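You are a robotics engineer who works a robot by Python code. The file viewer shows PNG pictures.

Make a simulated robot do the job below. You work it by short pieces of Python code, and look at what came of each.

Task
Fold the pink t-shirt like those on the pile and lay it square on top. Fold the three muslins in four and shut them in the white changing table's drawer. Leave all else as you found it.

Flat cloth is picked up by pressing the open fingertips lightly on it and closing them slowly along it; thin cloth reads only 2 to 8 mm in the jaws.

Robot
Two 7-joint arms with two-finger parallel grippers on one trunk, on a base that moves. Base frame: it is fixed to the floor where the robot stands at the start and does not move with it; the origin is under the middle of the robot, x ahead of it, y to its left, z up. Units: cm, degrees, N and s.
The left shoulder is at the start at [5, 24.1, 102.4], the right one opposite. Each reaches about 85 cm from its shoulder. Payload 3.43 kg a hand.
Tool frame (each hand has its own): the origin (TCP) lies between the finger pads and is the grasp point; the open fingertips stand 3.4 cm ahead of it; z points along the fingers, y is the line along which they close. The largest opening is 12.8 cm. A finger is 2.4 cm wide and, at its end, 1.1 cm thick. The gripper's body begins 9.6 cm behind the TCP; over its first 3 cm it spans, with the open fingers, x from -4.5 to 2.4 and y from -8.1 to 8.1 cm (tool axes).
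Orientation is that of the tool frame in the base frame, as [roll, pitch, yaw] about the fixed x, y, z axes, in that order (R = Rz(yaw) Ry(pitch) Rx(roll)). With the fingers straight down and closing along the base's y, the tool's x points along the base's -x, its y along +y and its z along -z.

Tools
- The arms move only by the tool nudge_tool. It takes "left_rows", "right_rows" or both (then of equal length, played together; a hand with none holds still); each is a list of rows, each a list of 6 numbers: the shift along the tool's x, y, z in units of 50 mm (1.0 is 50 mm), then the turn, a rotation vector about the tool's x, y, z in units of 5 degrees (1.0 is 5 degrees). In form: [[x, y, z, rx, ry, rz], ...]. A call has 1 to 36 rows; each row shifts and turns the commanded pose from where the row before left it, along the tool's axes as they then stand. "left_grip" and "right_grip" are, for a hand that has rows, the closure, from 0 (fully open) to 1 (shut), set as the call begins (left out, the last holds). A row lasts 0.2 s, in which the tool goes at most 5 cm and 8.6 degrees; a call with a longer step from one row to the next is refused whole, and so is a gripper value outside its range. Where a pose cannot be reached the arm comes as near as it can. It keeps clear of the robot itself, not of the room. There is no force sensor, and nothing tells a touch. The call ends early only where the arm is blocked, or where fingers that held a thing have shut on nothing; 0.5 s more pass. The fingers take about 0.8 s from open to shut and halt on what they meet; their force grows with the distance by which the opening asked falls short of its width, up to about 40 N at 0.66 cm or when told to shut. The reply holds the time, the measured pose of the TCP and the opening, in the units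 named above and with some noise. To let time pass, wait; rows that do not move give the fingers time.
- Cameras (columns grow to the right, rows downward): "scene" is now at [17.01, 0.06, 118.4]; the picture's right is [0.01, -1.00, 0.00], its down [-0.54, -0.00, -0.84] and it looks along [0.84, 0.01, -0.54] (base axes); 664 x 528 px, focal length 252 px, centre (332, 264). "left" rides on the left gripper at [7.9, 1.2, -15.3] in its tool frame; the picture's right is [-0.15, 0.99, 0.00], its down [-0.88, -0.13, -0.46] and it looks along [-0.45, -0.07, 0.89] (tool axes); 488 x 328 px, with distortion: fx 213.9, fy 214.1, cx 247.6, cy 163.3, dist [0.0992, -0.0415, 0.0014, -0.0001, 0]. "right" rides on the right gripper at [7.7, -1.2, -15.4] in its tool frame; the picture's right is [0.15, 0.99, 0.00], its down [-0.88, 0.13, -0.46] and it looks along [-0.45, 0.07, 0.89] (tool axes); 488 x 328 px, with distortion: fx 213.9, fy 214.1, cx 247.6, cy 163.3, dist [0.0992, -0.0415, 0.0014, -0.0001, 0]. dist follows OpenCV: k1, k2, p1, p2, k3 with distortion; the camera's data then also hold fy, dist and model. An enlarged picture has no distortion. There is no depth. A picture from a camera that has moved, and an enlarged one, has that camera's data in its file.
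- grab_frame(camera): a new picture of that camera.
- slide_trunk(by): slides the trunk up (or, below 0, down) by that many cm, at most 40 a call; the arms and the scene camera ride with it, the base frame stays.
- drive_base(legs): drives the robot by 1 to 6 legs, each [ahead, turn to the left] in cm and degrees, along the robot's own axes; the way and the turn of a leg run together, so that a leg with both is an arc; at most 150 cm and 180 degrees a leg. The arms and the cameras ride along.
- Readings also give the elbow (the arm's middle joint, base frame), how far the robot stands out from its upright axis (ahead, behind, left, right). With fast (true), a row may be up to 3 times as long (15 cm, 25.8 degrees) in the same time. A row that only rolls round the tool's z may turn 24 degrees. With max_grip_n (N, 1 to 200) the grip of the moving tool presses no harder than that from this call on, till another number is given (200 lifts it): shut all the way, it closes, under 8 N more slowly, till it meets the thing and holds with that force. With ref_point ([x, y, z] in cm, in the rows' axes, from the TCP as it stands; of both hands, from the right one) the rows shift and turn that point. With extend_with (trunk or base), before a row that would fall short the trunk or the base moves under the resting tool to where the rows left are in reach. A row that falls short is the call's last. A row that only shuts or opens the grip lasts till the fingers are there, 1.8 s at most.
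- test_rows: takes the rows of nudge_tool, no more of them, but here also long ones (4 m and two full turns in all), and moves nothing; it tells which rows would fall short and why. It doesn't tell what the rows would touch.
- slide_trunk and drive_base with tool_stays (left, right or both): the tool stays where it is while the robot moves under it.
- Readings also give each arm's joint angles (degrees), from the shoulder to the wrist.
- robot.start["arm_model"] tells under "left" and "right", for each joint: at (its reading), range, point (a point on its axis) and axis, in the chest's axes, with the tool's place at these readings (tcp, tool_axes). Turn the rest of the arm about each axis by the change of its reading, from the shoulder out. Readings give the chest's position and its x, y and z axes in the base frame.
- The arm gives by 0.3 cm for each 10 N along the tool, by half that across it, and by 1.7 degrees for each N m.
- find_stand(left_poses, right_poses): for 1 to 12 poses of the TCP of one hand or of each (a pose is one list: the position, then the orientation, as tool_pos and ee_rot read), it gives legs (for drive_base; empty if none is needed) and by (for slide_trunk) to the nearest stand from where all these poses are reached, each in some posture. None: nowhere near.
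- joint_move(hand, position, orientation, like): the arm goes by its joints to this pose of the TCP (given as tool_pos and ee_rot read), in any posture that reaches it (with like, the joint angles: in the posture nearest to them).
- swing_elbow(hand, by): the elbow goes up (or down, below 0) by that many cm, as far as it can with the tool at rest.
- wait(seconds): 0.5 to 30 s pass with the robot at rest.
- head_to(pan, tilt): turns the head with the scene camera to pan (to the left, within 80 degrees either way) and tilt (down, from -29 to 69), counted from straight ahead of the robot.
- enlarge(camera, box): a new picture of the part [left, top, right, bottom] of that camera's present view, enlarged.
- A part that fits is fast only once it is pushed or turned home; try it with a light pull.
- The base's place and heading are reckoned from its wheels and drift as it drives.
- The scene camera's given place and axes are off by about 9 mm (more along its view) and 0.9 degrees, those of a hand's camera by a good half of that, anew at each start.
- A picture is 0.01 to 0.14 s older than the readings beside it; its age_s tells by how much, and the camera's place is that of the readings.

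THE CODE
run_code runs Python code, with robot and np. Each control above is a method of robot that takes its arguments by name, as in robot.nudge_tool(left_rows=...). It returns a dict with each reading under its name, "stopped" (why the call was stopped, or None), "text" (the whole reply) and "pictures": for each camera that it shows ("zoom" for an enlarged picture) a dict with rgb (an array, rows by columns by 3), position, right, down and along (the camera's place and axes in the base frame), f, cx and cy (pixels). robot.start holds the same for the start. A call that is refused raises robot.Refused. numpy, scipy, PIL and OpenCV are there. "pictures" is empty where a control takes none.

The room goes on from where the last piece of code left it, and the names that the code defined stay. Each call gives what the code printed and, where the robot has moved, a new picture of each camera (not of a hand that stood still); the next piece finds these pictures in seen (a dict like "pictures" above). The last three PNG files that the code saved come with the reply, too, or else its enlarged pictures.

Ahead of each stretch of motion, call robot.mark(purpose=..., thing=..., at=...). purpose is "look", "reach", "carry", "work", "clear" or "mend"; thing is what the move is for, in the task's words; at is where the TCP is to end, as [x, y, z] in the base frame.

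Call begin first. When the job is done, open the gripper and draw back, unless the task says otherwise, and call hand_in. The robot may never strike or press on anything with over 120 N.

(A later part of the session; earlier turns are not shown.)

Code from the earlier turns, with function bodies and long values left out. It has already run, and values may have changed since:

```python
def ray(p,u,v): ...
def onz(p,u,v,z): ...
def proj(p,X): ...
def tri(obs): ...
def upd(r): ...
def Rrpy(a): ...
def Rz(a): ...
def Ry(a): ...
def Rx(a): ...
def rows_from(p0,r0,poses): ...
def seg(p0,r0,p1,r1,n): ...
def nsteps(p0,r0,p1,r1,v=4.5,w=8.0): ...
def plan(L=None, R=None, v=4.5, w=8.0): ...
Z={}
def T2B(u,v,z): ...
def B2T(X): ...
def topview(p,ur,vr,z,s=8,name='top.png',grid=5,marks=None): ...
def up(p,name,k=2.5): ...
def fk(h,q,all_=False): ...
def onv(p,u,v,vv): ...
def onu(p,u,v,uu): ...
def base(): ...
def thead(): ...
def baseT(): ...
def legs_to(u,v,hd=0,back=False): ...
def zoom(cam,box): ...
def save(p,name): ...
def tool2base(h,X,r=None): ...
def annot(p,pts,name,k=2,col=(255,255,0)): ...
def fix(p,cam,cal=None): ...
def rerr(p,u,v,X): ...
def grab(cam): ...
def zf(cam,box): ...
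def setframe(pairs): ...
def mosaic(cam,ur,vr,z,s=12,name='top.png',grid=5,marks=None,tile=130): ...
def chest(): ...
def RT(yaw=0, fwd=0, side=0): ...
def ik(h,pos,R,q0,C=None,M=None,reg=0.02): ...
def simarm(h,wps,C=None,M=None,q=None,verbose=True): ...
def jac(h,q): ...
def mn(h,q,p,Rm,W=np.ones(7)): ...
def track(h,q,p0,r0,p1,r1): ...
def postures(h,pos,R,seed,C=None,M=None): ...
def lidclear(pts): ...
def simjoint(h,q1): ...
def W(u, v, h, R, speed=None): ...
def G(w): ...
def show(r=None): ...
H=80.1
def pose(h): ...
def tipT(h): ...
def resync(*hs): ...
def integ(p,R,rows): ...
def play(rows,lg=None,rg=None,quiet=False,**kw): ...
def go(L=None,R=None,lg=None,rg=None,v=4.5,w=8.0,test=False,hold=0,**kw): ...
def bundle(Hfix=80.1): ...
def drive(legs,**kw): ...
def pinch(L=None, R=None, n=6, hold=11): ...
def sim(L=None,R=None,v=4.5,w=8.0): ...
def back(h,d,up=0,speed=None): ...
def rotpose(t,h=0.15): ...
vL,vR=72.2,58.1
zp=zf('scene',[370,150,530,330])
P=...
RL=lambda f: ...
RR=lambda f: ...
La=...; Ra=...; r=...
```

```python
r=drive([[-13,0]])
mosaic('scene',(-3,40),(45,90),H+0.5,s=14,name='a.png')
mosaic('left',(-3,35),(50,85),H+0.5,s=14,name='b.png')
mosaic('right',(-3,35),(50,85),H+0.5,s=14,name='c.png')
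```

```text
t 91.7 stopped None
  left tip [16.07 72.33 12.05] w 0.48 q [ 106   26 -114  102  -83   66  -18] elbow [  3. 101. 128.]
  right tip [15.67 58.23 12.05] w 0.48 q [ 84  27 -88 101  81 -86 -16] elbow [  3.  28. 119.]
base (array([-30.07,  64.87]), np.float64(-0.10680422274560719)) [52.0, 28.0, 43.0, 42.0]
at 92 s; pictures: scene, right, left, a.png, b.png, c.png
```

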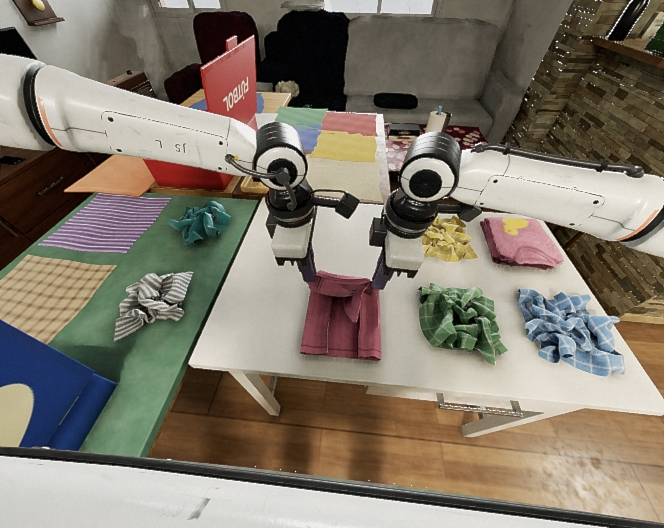

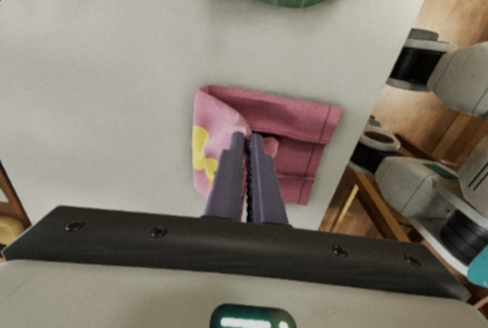

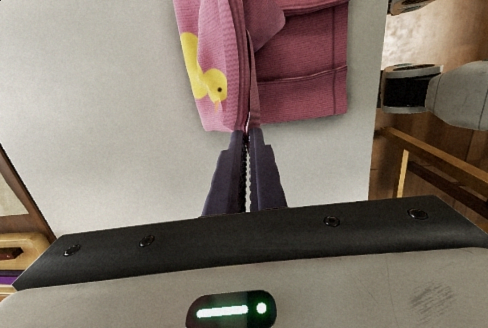

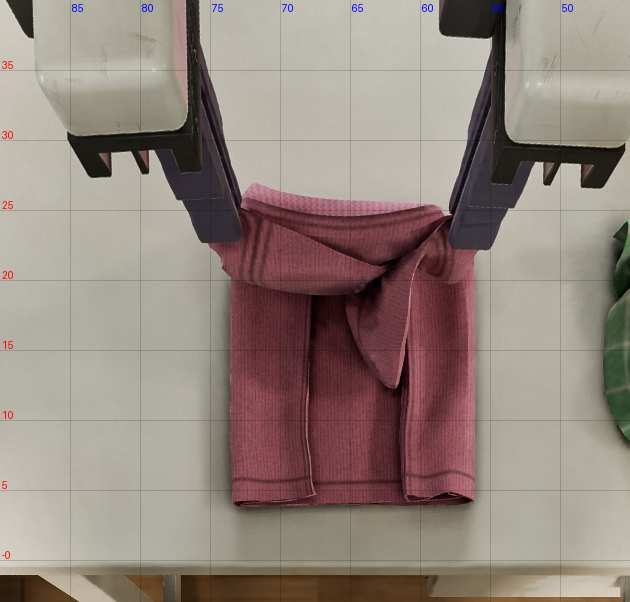

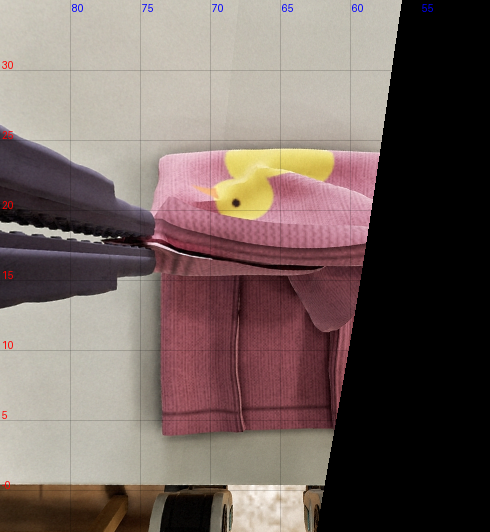

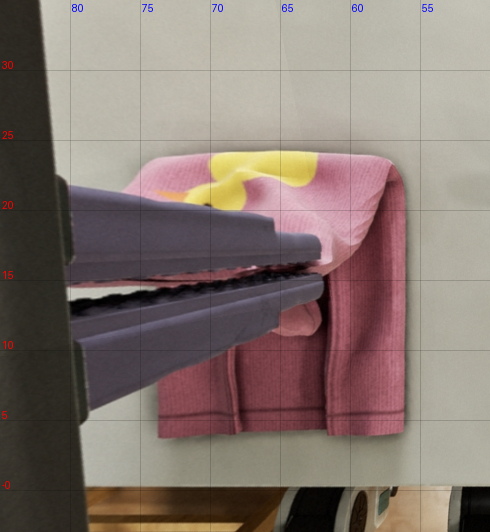

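```python
La=[W(12,72.1,9.5,RL(12),1.8),W(8.8,72.0,5.5,RL(20),1.6),W(7.4,72.0,2.2,RL(26),1.3)]
Ra=[W(11.7,58,9.5,RR(12),1.8),W(8.5,57.9,5.5,RR(20),1.6),W(7.1,57.9,2.2,RR(26),1.3)]
sim(La,Ra); t=go(L=La,R=Ra,test=True)
if 'every row' in t['text']:
    r=go(L=La,R=Ra)
    mosaic('scene',(-3,35),(45,90),H+1,s=14,name='a.png')
    up(zf('left',[130,0,370,200]),'b.png',2);up(zf('right',[130,70,370,230]),'c.png',2)
```

```text
l [11.3 72.3 92.9] q [ 107   27 -119  117  -99   60    2] err 0.0 elbow [  2. 101. 129.] wrist [  6.  74. 116.] lid 15.9
l [ 7.6 72.2 88.8] q [ 102   24 -125  128 -123   62   24] err 0.0 elbow [  4.  99. 126.] wrist [ -0.  74. 111.] lid 15.8
l [ 5.9 72.2 85.3] q [  95   20 -129  130 -140   69   36] err 0.0 elbow [  5.  98. 123.] wrist [ -4.  74. 107.] lid 15.6
r [11.  57.8 92.9] q [ 82  30 -92 117  69 -83  -3] err 0.0 elbow [  2.  26. 117.] wrist [  6.  56. 116.] 
r [ 7.3 57.7 88.8] q [  77   30 -100  127   50  -83   10] err 0.0 elbow [  2.  26. 115.] wrist [ -1.  56. 111.] 
r [ 5.6 57.7 85.3] q [  71   29 -107  129   35  -85   17] err 0.0 elbow [  1.  27. 112.] wrist [ -5.  56. 107.] 
10 rows: every row is in reach
t 95.1 stopped None
  left tip [ 7.47 72.03  2.19] w 0.44 q [  94   21 -128  130 -141   70   35] elbow [  4.  98. 122.]
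  right tip [ 7.24 57.83  2.2 ] w 0.48 q [  70   29 -106  129   34  -85   16] elbow [  1.  27. 112.]
at 96 s; pictures: scene, right, left, a.png, b.png, c.png
```

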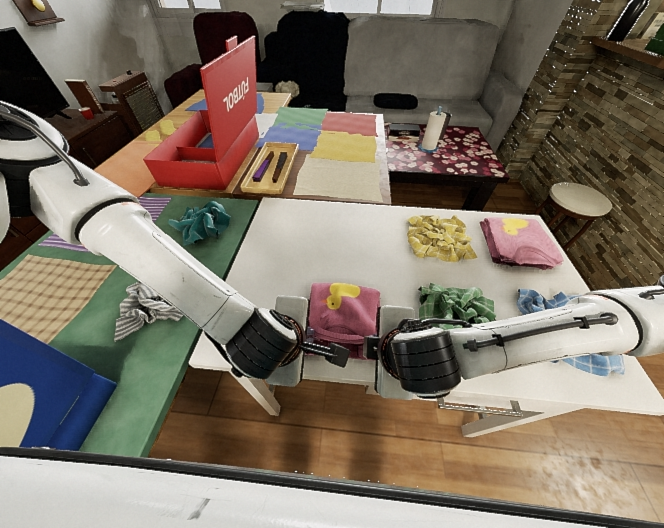

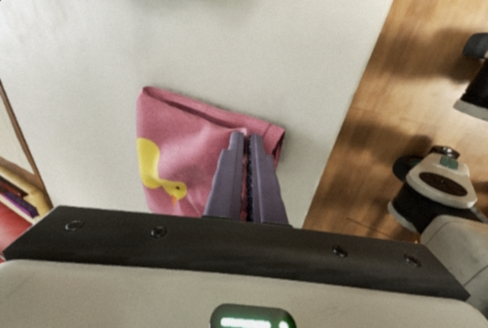

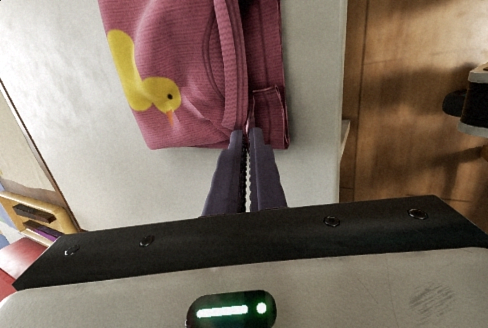

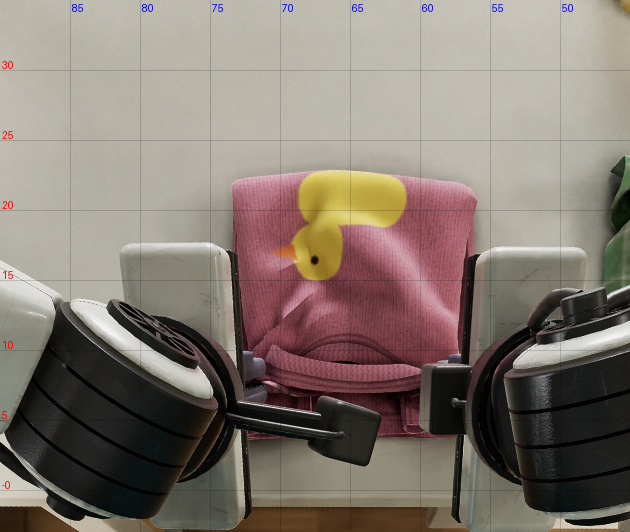

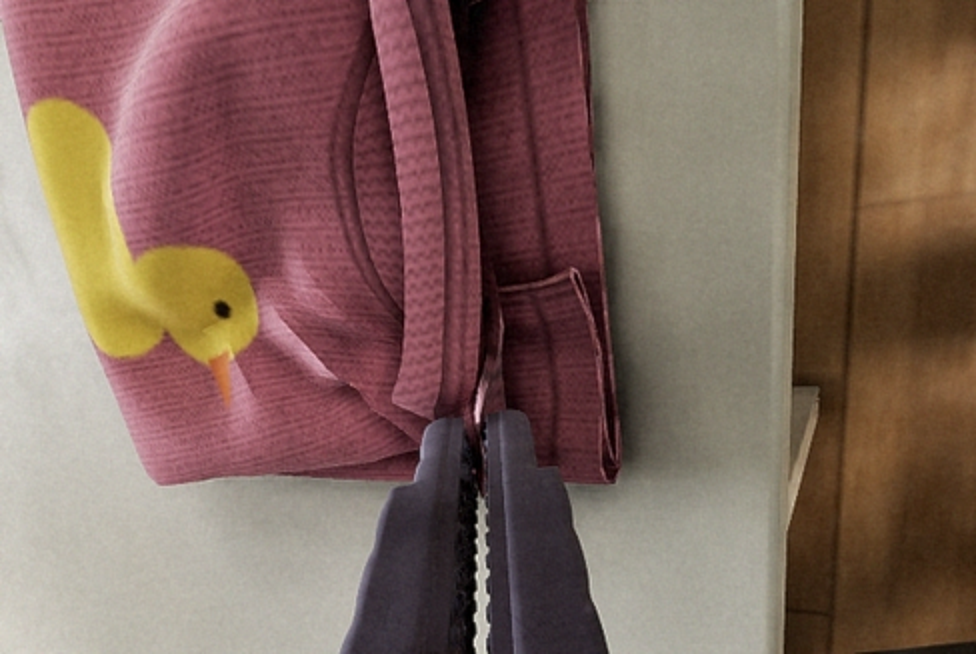

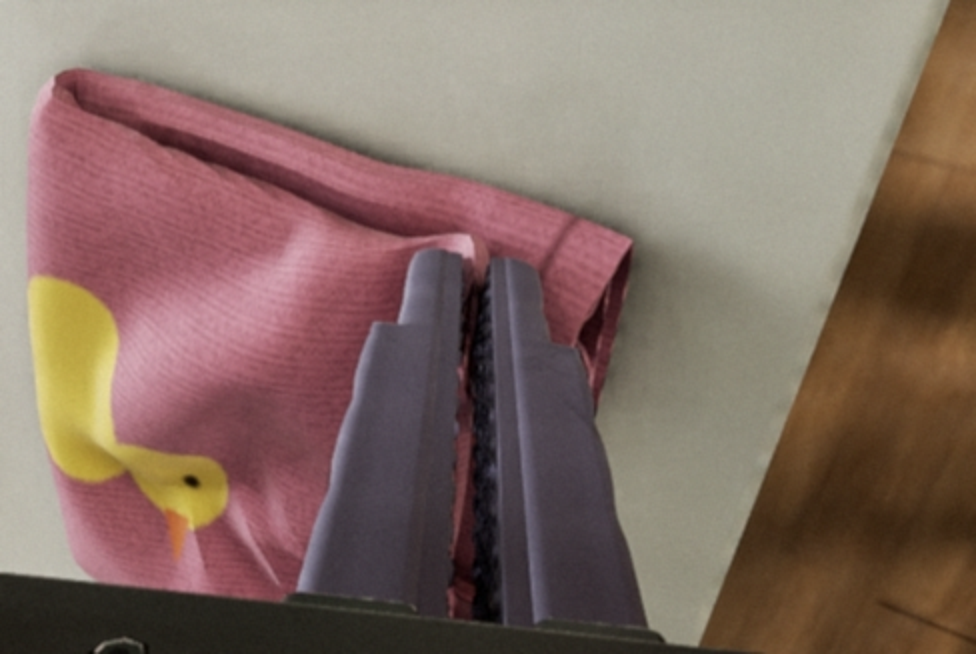

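```python
za=zf('scene',[295,270,395,350]); zb=zf('left',[130,0,370,200]); zc=zf('right',[130,70,370,230])
save(za,'a.png')
X,e=tri([(zb,222/2,309/2),(zc,191/2,481/2)]); print('eye',B2T(X)-[0,0,H],e)
X,e=tri([(zb,135/2,263/2),(zc,125/2,443/2)]); print('duck neck',B2T(X)-[0,0,H],e)
```

```text
eye [15.88 67.43  1.94] [np.float64(0.028807478269570155), np.float64(0.02880747826958706)]
duck neck [17.24 65.78  3.34] [np.float64(0.13687399414022114), np.float64(0.136873994140219)]
at 96 s; pictures: a.png
```

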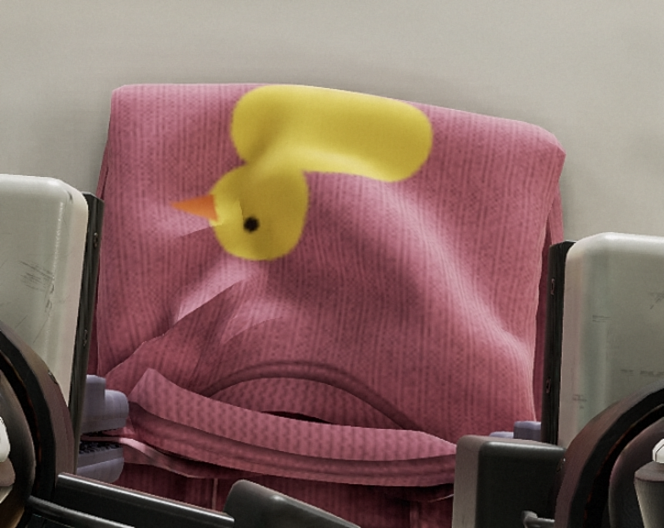

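```python
robot.mark(purpose='mend',thing='pink t-shirt',at=list(W(39.6,72,1.3,RL(22))[0]))
pts=[(9,6,22),(14,11,16),(22,13.5,12),(30,12,14),(36,7.5,18),(39,3.5,22),(39.8,1.4,22)]
La=[W(u,72.0,h,RL(f),2.6 if i<5 else 1.6) for i,(u,h,f) in enumerate(pts)]
Ra=[W(u-0.3,57.9,h,RR(f),2.6 if i<5 else 1.6) for i,(u,h,f) in enumerate(pts)]
sim(La,Ra); t=go(L=La,R=Ra,test=True)
if 'every row' in t['text']:
    r=go(L=La,R=Ra)
    mosaic('scene',(-3,48),(45,90),H+0.6,s=14,name='a.png')
    up(zf('left',[130,0,420,200]),'b.png',2);up(zf('right',[130,70,420,230]),'c.png',2)
```

```text
l [ 7.7 72.2 89.2] q [ 102   24 -124  129 -126   64   26] err 0.0 elbow [  4.  99. 126.] wrist [ -1.  74. 111.] lid 15.6
l [13.1 72.2 94.4] q [ 109   26 -120  117 -101   59    3] err 0.0 elbow [  2. 101. 130.] wrist [  7.  74. 117.] lid 15.9
l [21.3 72.2 96.9] q [ 108   23 -116   95  -85   62  -20] err 0.0 elbow [  3.  99. 129.] wrist [ 16.  74. 120.] lid 16.2
l [29.2 72.2 95.4] q [ 101   17 -115   75  -83   61  -34] err 0.0 elbow [  5.  96. 127.] wrist [ 23.  74. 118.] lid 16.4
l [35.  72.2 90.8] q [  93   10 -115   57  -85   56  -42] err 0.0 elbow [  6.  92. 122.] wrist [ 28.  74. 113.] lid 16.6
l [37.7 72.2 86.7] q [  87    6 -116   47  -87   50  -45] err 0.0 elbow [  6.  90. 119.] wrist [ 29.  74. 109.] lid 16.7
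l [38.5 72.2 84.6] q [  83    3 -115   40  -86   49  -49] err 0.0 elbow [  6.  88. 117.] wrist [ 30.  74. 106.] lid 16.9
r [ 7.4 57.7 89.2] q [ 76  30 -99 128  48 -85  11] err 0.0 elbow [  2.  26. 114.] wrist [ -1.  56. 111.] 
r [12.8 57.7 94.4] q [ 83  31 -91 117  67 -83  -3] err 0.0 elbow [  2.  26. 118.] wrist [  6.  56. 117.] 
r [21.  57.7 96.9] q [ 86  26 -88  95  77 -83 -21] err 0.0 elbow [  4.  29. 120.] wrist [ 16.  56. 120.] 
r [28.9 57.7 95.4] q [ 85  19 -88  75  76 -78 -34] err 0.0 elbow [  5.  32. 119.] wrist [ 23.  56. 118.] 
r [34.7 57.7 90.8] q [ 81  12 -89  57  72 -69 -42] err 0.0 elbow [  5.  36. 117.] wrist [ 27.  56. 113.] 
r [37.4 57.7 86.7] q [ 77   7 -91  47  69 -60 -46] err 0.0 elbow [  5.  38. 114.] wrist [ 29.  56. 109.] 
r [38.2 57.7 84.6] q [ 75   4 -91  39  70 -58 -50] err 0.0 elbow [  5.  40. 113.] wrist [ 29.  56. 106.] 
22 rows: every row is in reach
t 100.5 stopped None
  left tip [39.82 72.07  1.36] w 0.44 q [  83    3 -114   39  -87   49  -50] elbow [  6.  88. 117.]
  right tip [39.61 57.87  1.45] w 0.44 q [ 74   4 -89  39  69 -58 -51] elbow [  5.  40. 113.]
at 101 s; pictures: scene, right, left, a.png, b.png, c.png
```

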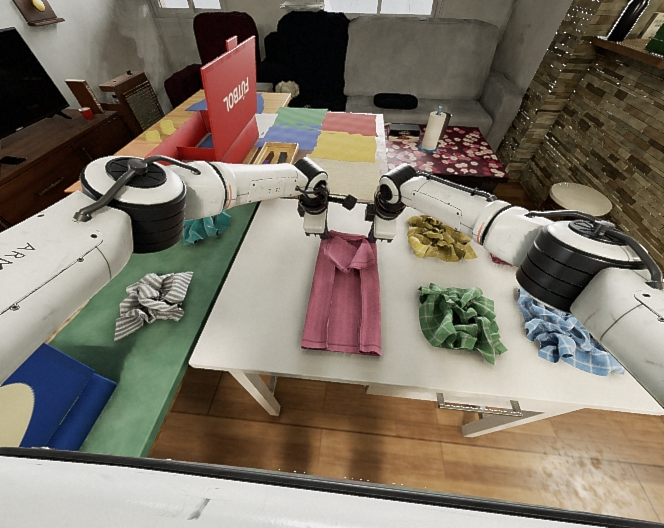

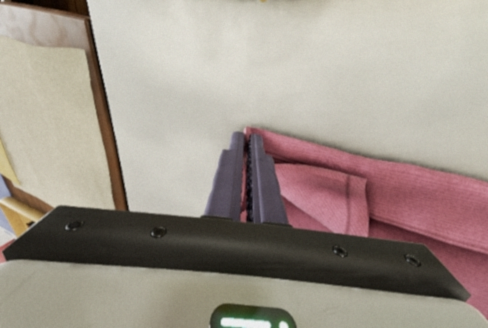

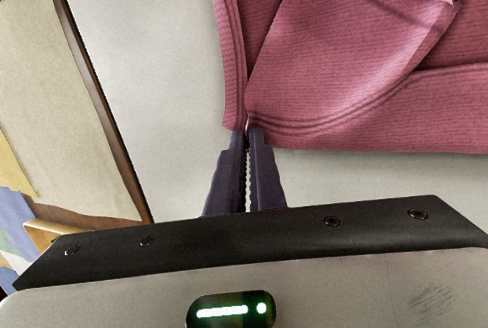

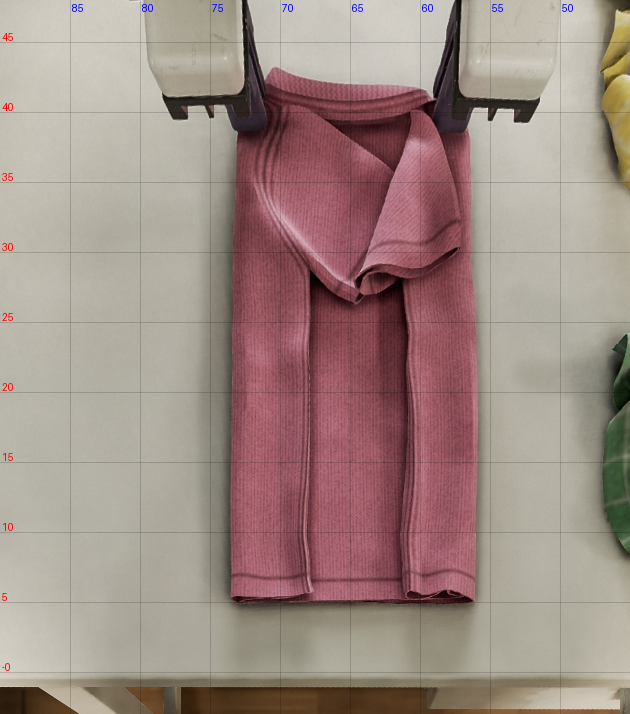

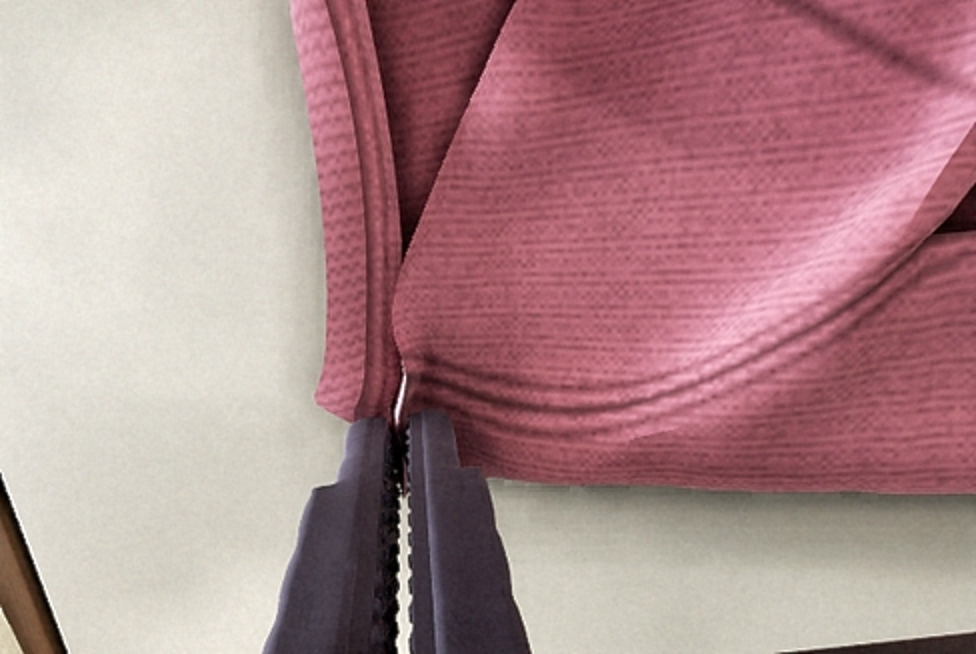

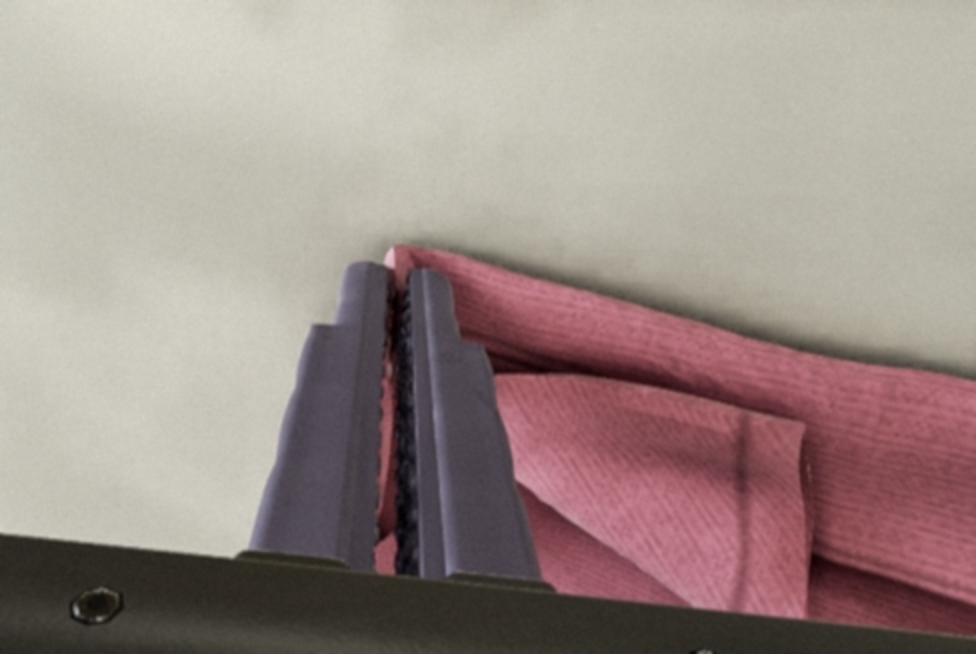

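```python
La=[W(40.3,72,1.6,RL(22),0.4),W(41.2,72,3,RL(22),1.2),W(40,73,8,RL(18),2.5)]
Ra=[W(40.0,57.9,1.7,RR(22),0.4),W(40.9,57.9,3,RR(22),1.2),W(38,54,8,RR(15),2.5)]
t=go(L=La,R=Ra,test=True)
r=go(L=La,R=Ra,lg=G(2.4),rg=G(2.4),max_grip_n=200)
za=zf('scene',[305,220,395,290]); zb=zf('left',[150,0,420,180]); zc=zf('right',[200,90,420,240])
up(za,'a.png',1.5); up(zb,'b.png',2); up(zc,'c.png',2)
```

```text
7 rows: every row is in reach
t 102.5 stopped None
  left tip [40.1  73.09  7.98] w 2.36 q [  89    5 -110   38  -82   59  -56] elbow [  6.  89. 120.]
  right tip [38.13 53.95  7.98] w 2.36 q [ 82  10 -87  45  78 -70 -55] elbow [  5.  37. 117.]
at 103 s; pictures: scene, right, left, a.png, b.png, c.png
```

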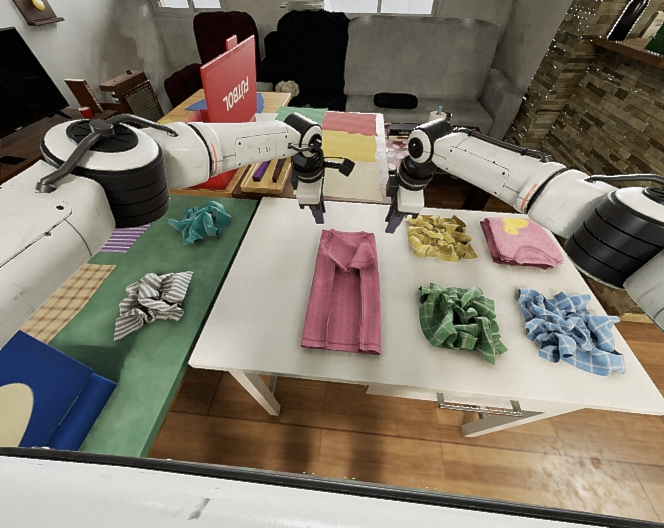

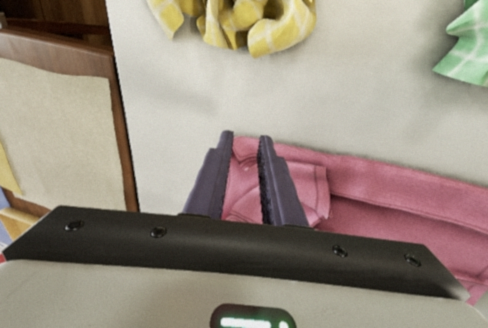

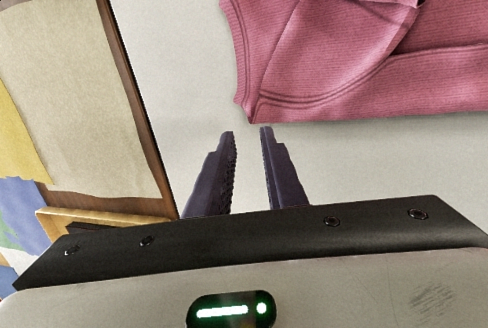

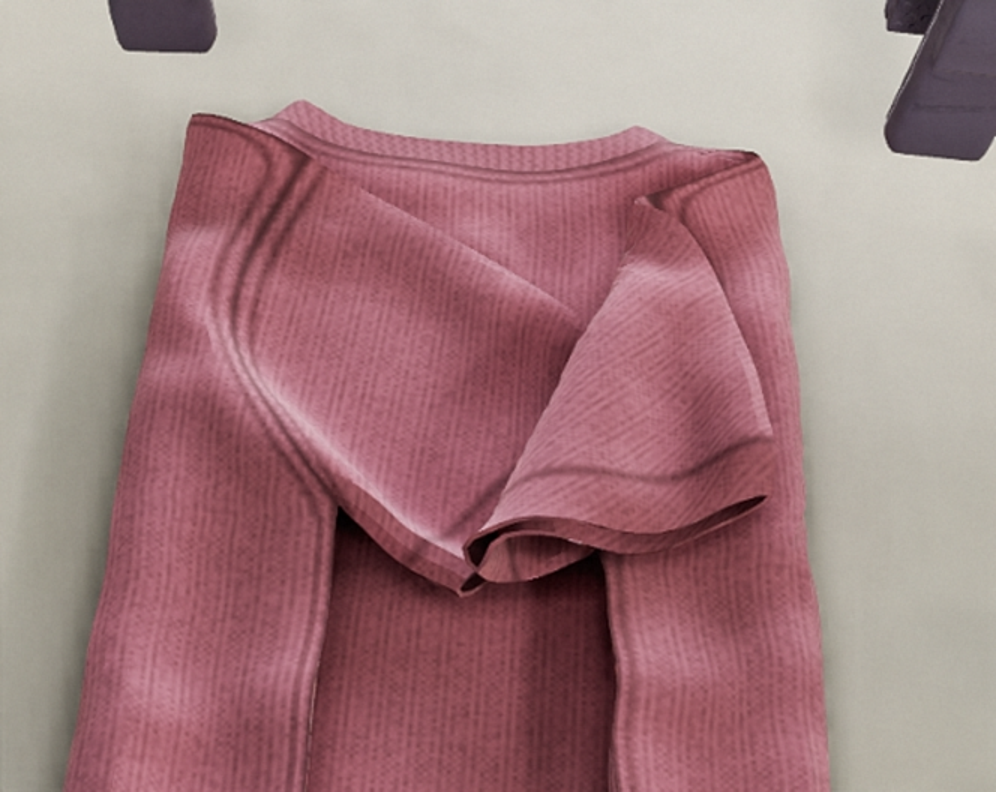

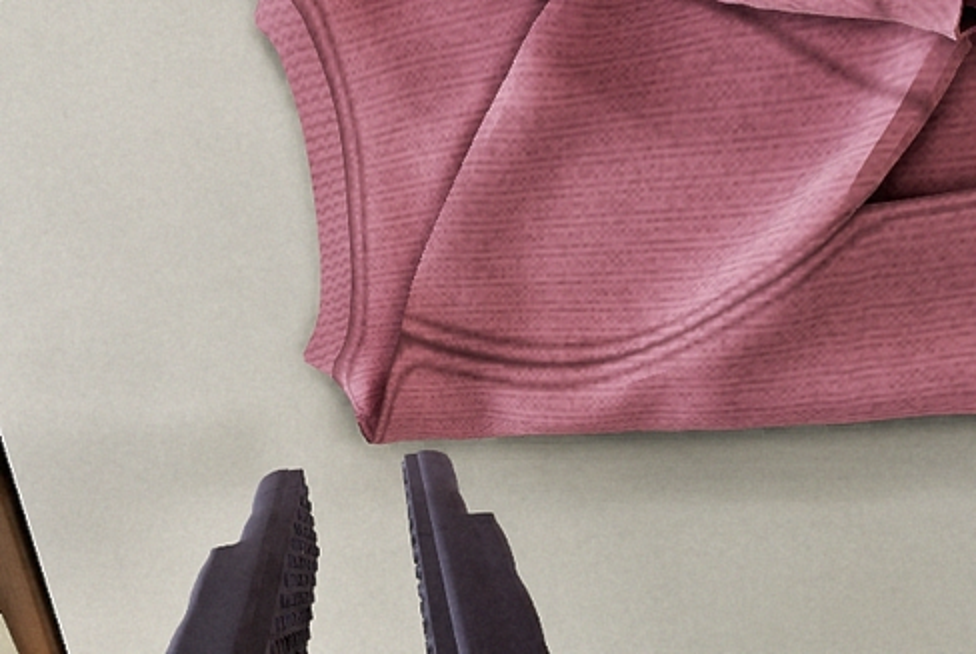

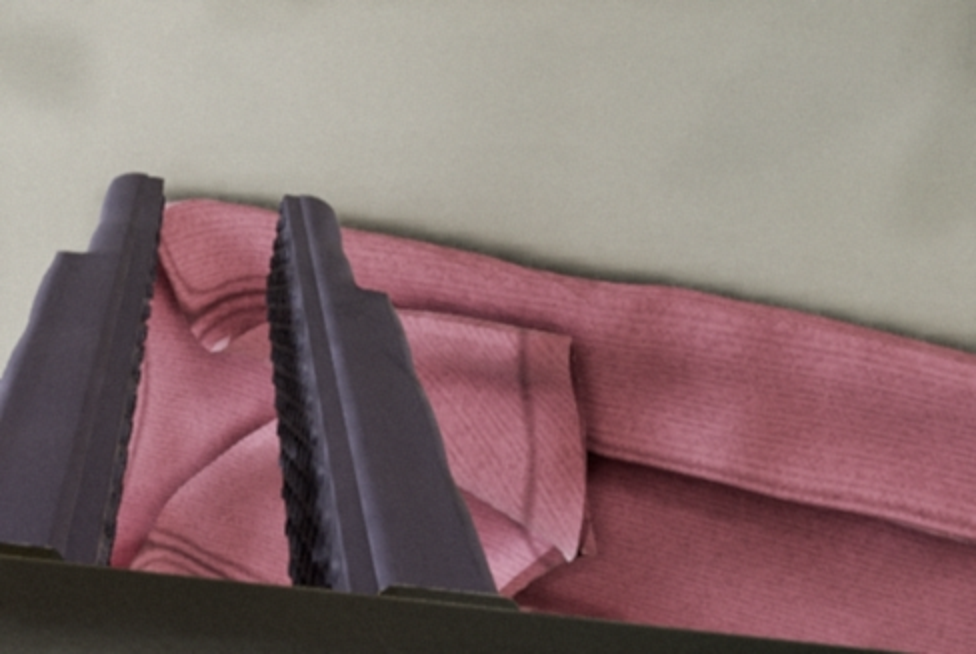

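```python
def T3(*obs):
    X,e=tri(list(obs)); x=B2T(X); x[2]-=H; return x,round(float(max(e)),2)
print('tip',T3((za,767/1.5,497/1.5),(zc,573/2,337/2)))
print('tip seam',T3((za,773/1.5,436/1.5),(zc,523/2,329/2)))
print('ridge',T3((za,464/1.5,547/1.5),(zc,570/2,560/2)),T3((za,464/1.5,547/1.5),(zb,958/2,38/2)))
print('root',T3((za,637/1.5,198/1.5),(zc,215/2,350/2)))
print('neckL',T3((za,300/1.5,100/1.5),(zb,304/2,357/2)),'shL',T3((za,191/1.5,115/1.5),(zb,372/2,443/2)))
```

```text
tip (array([29.27, 57.45,  1.86]), 0.04)
tip seam (array([30.7 , 57.33,  2.46]), 0.09)
ridge (array([26.93, 64.77,  1.95]), 0.02) (array([26.95, 64.78,  1.91]), 0.02)
root (array([38.94, 60.76,  2.2 ]), 0.12)
neckL (array([44.38, 70.27,  0.01]), 0.02) shL (array([41.84, 73.06,  1.46]), 0.04)
at 103 s; pictures: none, as the robot has not moved
```

```python
Rs=RT(0,15,40)
Ra=[W(34,55.5,8,RT(45,15,22),3),W(31.7,57.6,6,Rs,2),W(31.7,58.3,2.9,Rs,1.0)]
La=[W(25,76,10,RL(10)),W(10,76,9,RL(5)),W(7,75,8,RL(5))]
Rb=[W(31.7,59.5,3,Rs),W(33,63,6.5,RT(0,20,15)),W(35.3,67.8,2.2,RT(0,25,-12))]
sim(La,Ra+Rb); t=go(R=Ra+Rb,test=True)
if 'every row' in t['text']:
    robot.mark(purpose='mend',thing='pink t-shirt',at=list(Ra[-1][0]))
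    r=go(L=La,R=Ra,rg=G(3.6),lg=G(4.2))
    up(zf('scene',[305,220,415,300]),'a.png',1.5); up(zf('right',[150,70,350,210]),'c.png',2)
```

```text
l [24.4 76.2 93.4] q [ 101   26 -115   87  -86   62  -31] err 0.0 elbow [  3. 101. 126.] wrist [ 20.  78. 117.] lid 15.4
l [ 9.7 76.2 92.5] q [ 106   35 -118  118  -92   62   -9] err 0.0 elbow [  1. 105. 128.] wrist [  8.  78. 116.] lid 14.6
l [ 6.7 75.2 91.5] q [ 105   33 -119  123  -96   62   -1] err 0.0 elbow [  1. 104. 127.] wrist [  5.  77. 115.] lid 14.6
r [33.2 54.2 91.1] q [ 74  26 -78  65  84 -63 -13] err 0.0 elbow [  3.  29. 114.] wrist [ 28.  45. 112.] 
r [31.  55.4 88.6] q [ 63  30 -69  64  99 -56  14] err 0.0 elbow [ -0.  26. 109.] wrist [ 26.  40. 106.] 
r [31.  56.1 85.5] q [ 60  27 -69  61  99 -54  11] err 0.0 elbow [ -0.  28. 108.] wrist [ 26.  41. 103.] 
r [31.  57.3 85.6] q [ 61  26 -70  61  98 -53  12] err 0.0 elbow [  0.  28. 108.] wrist [ 26.  42. 103.] 
r [31.9 62.1 89.7] q [ 76  16 -86  68  71 -61  52] err 0.0 elbow [  4.  34. 114.] wrist [ 24.  56. 111.] 
r [33.9 68.5 85.3] q [ 72 -18 -86  28  45 -73  57] err 1.5 elbow [  2.  52. 112.] wrist [ 24.  72. 106.] 
27 rows: right hand would fall short: row 27 (row 27: the arm would meet the other arm; short by 1.4 cm and 5.0 degrees; no clear posture reaches the last pose from here; it does with the base 10.0 cm ahead and 0.0 to the left; it does with the tool turned by [6.0, -12.0, 6.0] degrees about the base axes; with extend_with the robot looks for a place from which the rows are in reach)
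at 103 s; pictures: scene
```

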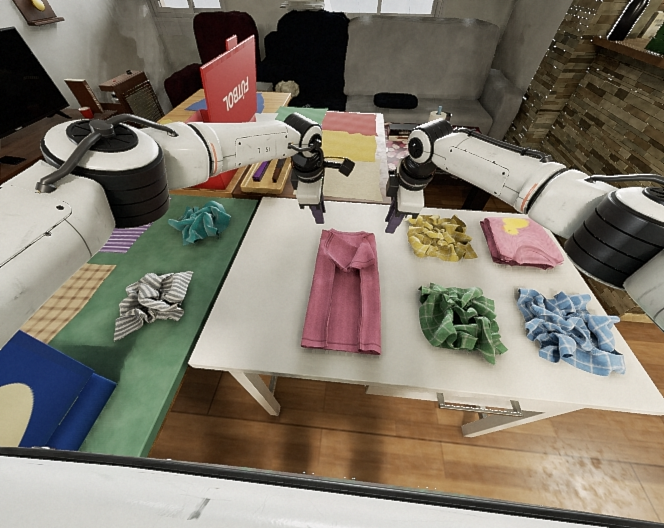

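```python
t=go(L=La,R=Ra,test=True)
if 'every row' in t['text']:
    robot.mark(purpose='mend',thing='pink t-shirt',at=list(Ra[-1][0]))
    r=go(L=La,R=Ra,rg=G(3.6),lg=G(4.2))
    up(zf('scene',[305,220,415,300]),'a.png',1.5); up(zf('right',[150,70,350,210]),'c.png',2)
```

```text
18 rows: every row is in reach
t 106.7 stopped None
  left tip [ 7.09 75.    7.99] w 4.16 q [ 105   33 -120  123  -96   61   -1] elbow [  1. 104. 128.]
  right tip [31.79 58.22  2.91] w 3.56 q [ 60  27 -68  60  98 -55  10] elbow [ -0.  28. 108.]
at 107 s; pictures: scene, right, left, a.png, c.png
```

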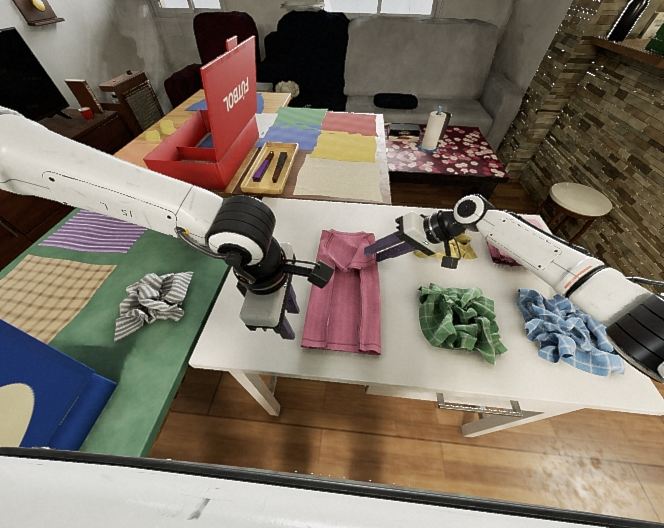

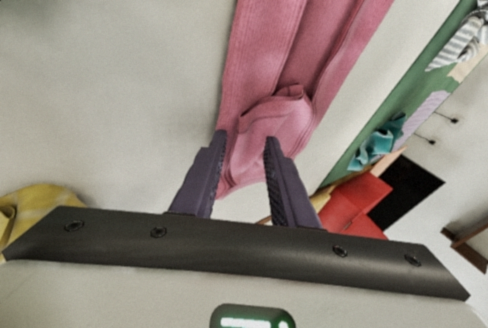

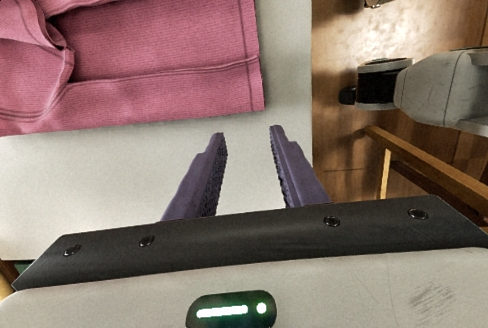

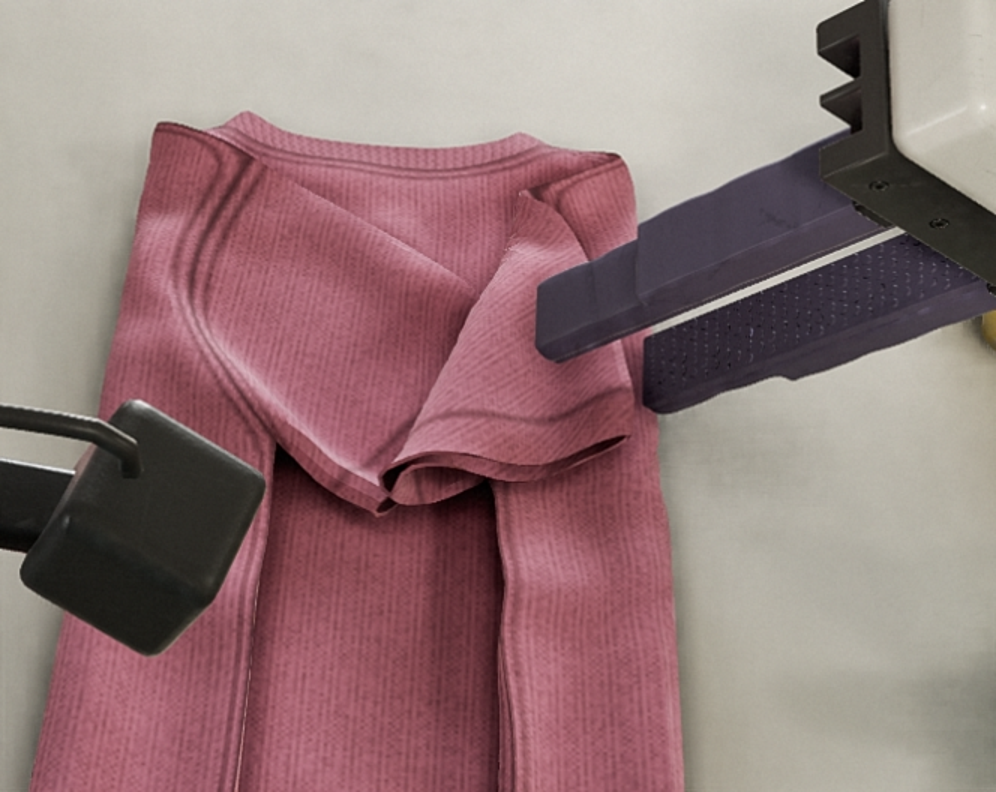

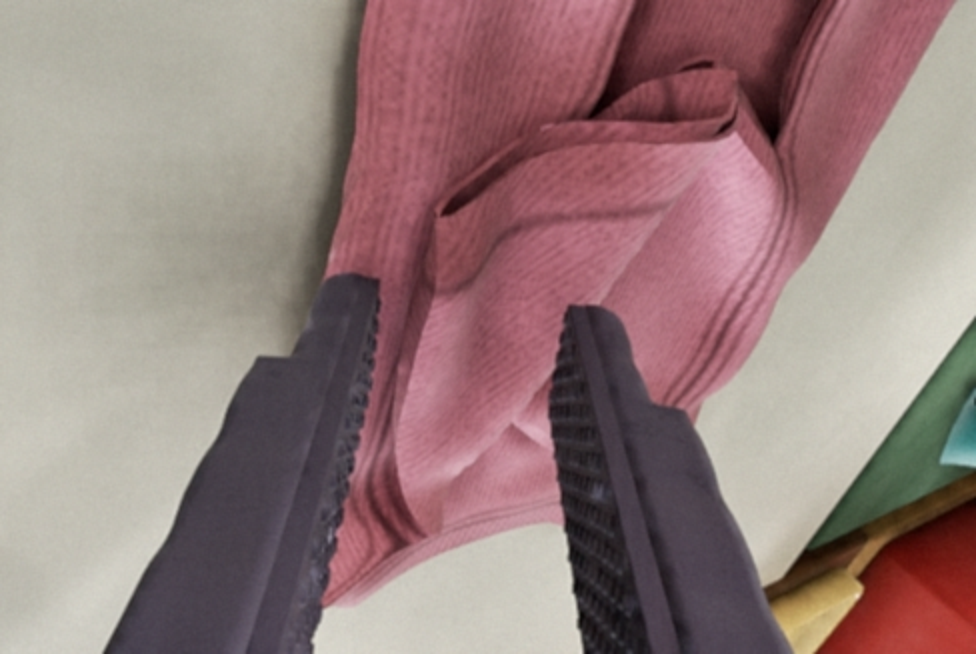

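```python
r=go(R=[W(31.7,59.6,2.8,Rs,0.7)])
r=go(R=[W(31.7,60.1,2.5,Rs,0.06)],rg=1,max_grip_n=6,hold=1)
up(zf('scene',[305,220,415,300]),'a.png',1.5); up(zf('right',[150,70,350,210]),'c.png',2)
```

```text
t 107.4 stopped None
  left tip [ 7.09 75.01  7.98] w 4.16 q [ 105   33 -120  123  -96   61   -1] elbow [  1. 104. 128.]
  right tip [31.82 59.53  2.82] w 3.56 q [ 61  26 -70  59  98 -53  11] elbow [  0.  29. 108.]
t 111.9 stopped None
  left tip [ 7.1  75.    7.99] w 4.16 q [ 105   33 -120  123  -96   61   -1] elbow [  1. 104. 128.]
  right tip [31.77 60.03  2.55] w 0.24 q [ 61  25 -70  59  98 -53  12] elbow [  0.  29. 108.]
at 112 s; pictures: scene, right, a.png, c.png
```

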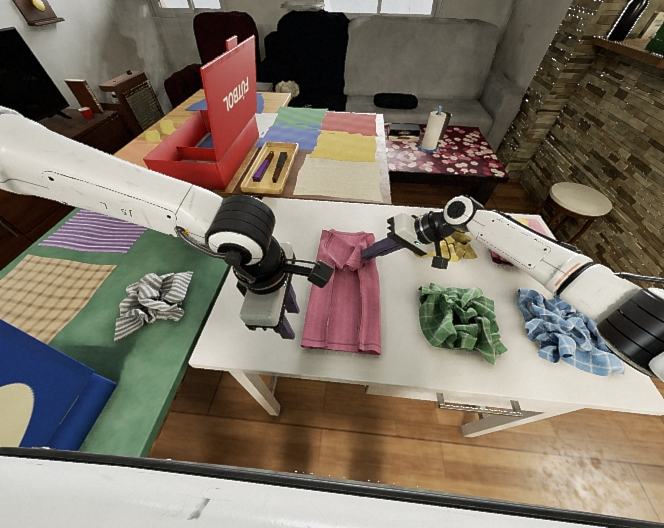

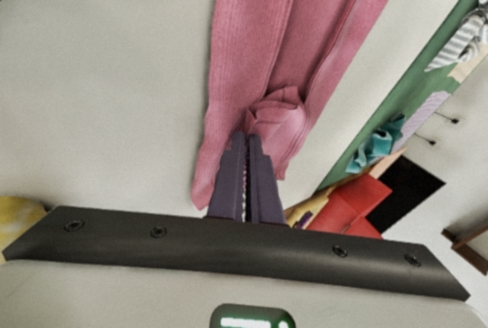

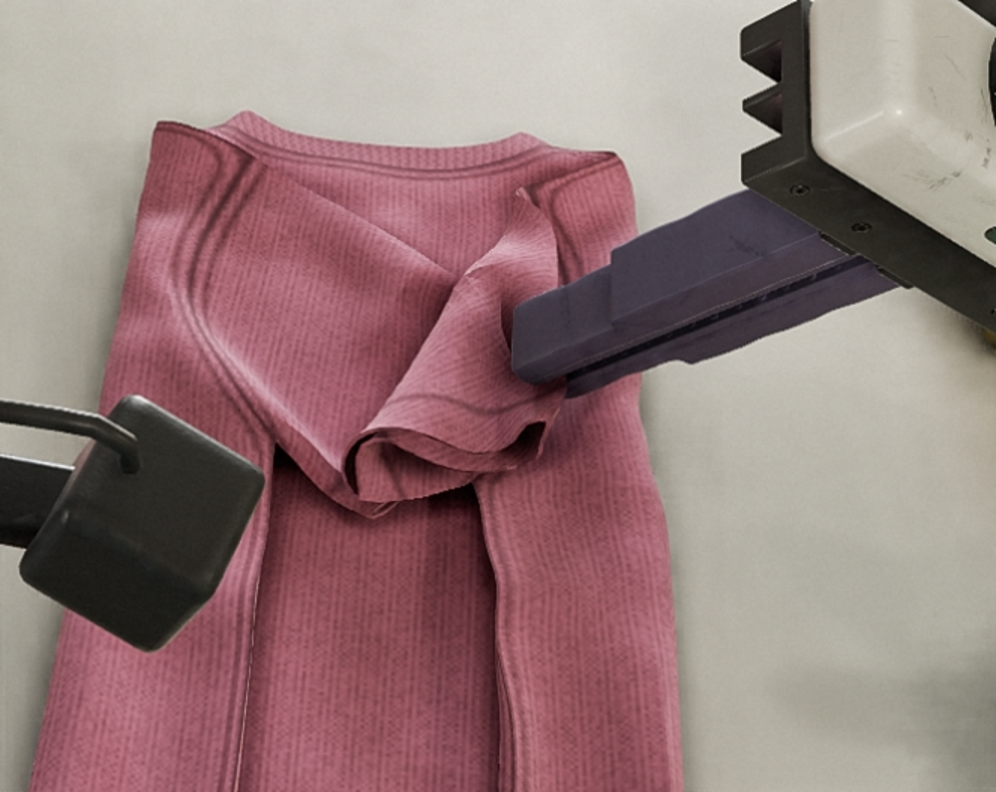

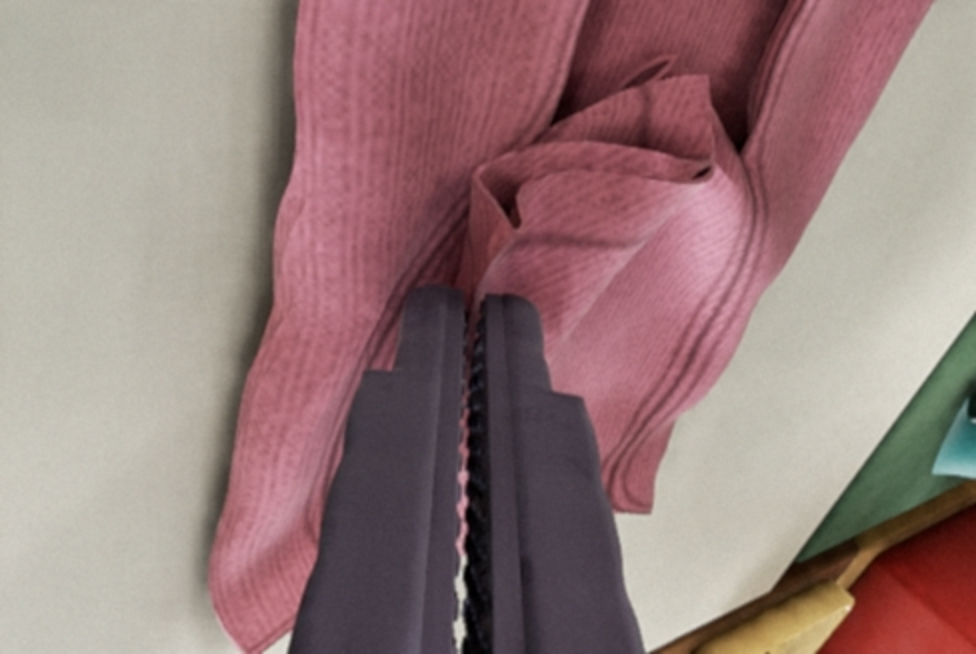

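```python
Rb=[W(32.0,60.8,4.8,RT(0,17,32),1.3),W(33,63.3,6.6,RT(0,21,18),1.5),W(34.3,66.6,5.3,RT(0,27,6),1.5),W(35,68.8,2.9,RT(0,31,-3),1.2)]
sim(None,Rb); t=go(R=Rb,test=True)
if 'every row' in t['text']:
    r=go(R=Rb,rg=1,max_grip_n=10)
    up(zf('scene',[305,220,415,300]),'a.png',1.5); up(zf('right',[150,70,350,210]),'c.png',2)
```

```text
r [31.2 59.  87.7] q [ 67  26 -77  68  87 -53  29] err 0.0 elbow [  1.  29. 110.] wrist [ 25.  46. 107.] 
r [31.8 62.2 89.7] q [ 75  18 -85  70  71 -58  50] err 0.0 elbow [  4.  33. 114.] wrist [ 24.  55. 111.] 
r [32.8 66.2 88.4] q [ 77   5 -92  63  58 -63  64] err 0.0 elbow [  5.  40. 114.] wrist [ 22.  64. 109.] 
r [33.3 69.  85.9] q [ 75  -8 -97  49  51 -65  70] err 0.0 elbow [  4.  46. 113.] wrist [ 21.  70. 106.] 
13 rows: every row is in reach
t 115.0 stopped None
  left tip [ 7.1  74.99  7.99] w 4.16 q [ 105   33 -120  123  -96   61   -1] elbow [  1. 104. 128.]
  right tip [35.   68.74  2.94] w 0.24 q [ 75  -8 -96  49  50 -66  70] elbow [  4.  46. 113.]
at 115 s; pictures: scene, right, a.png, c.png
```

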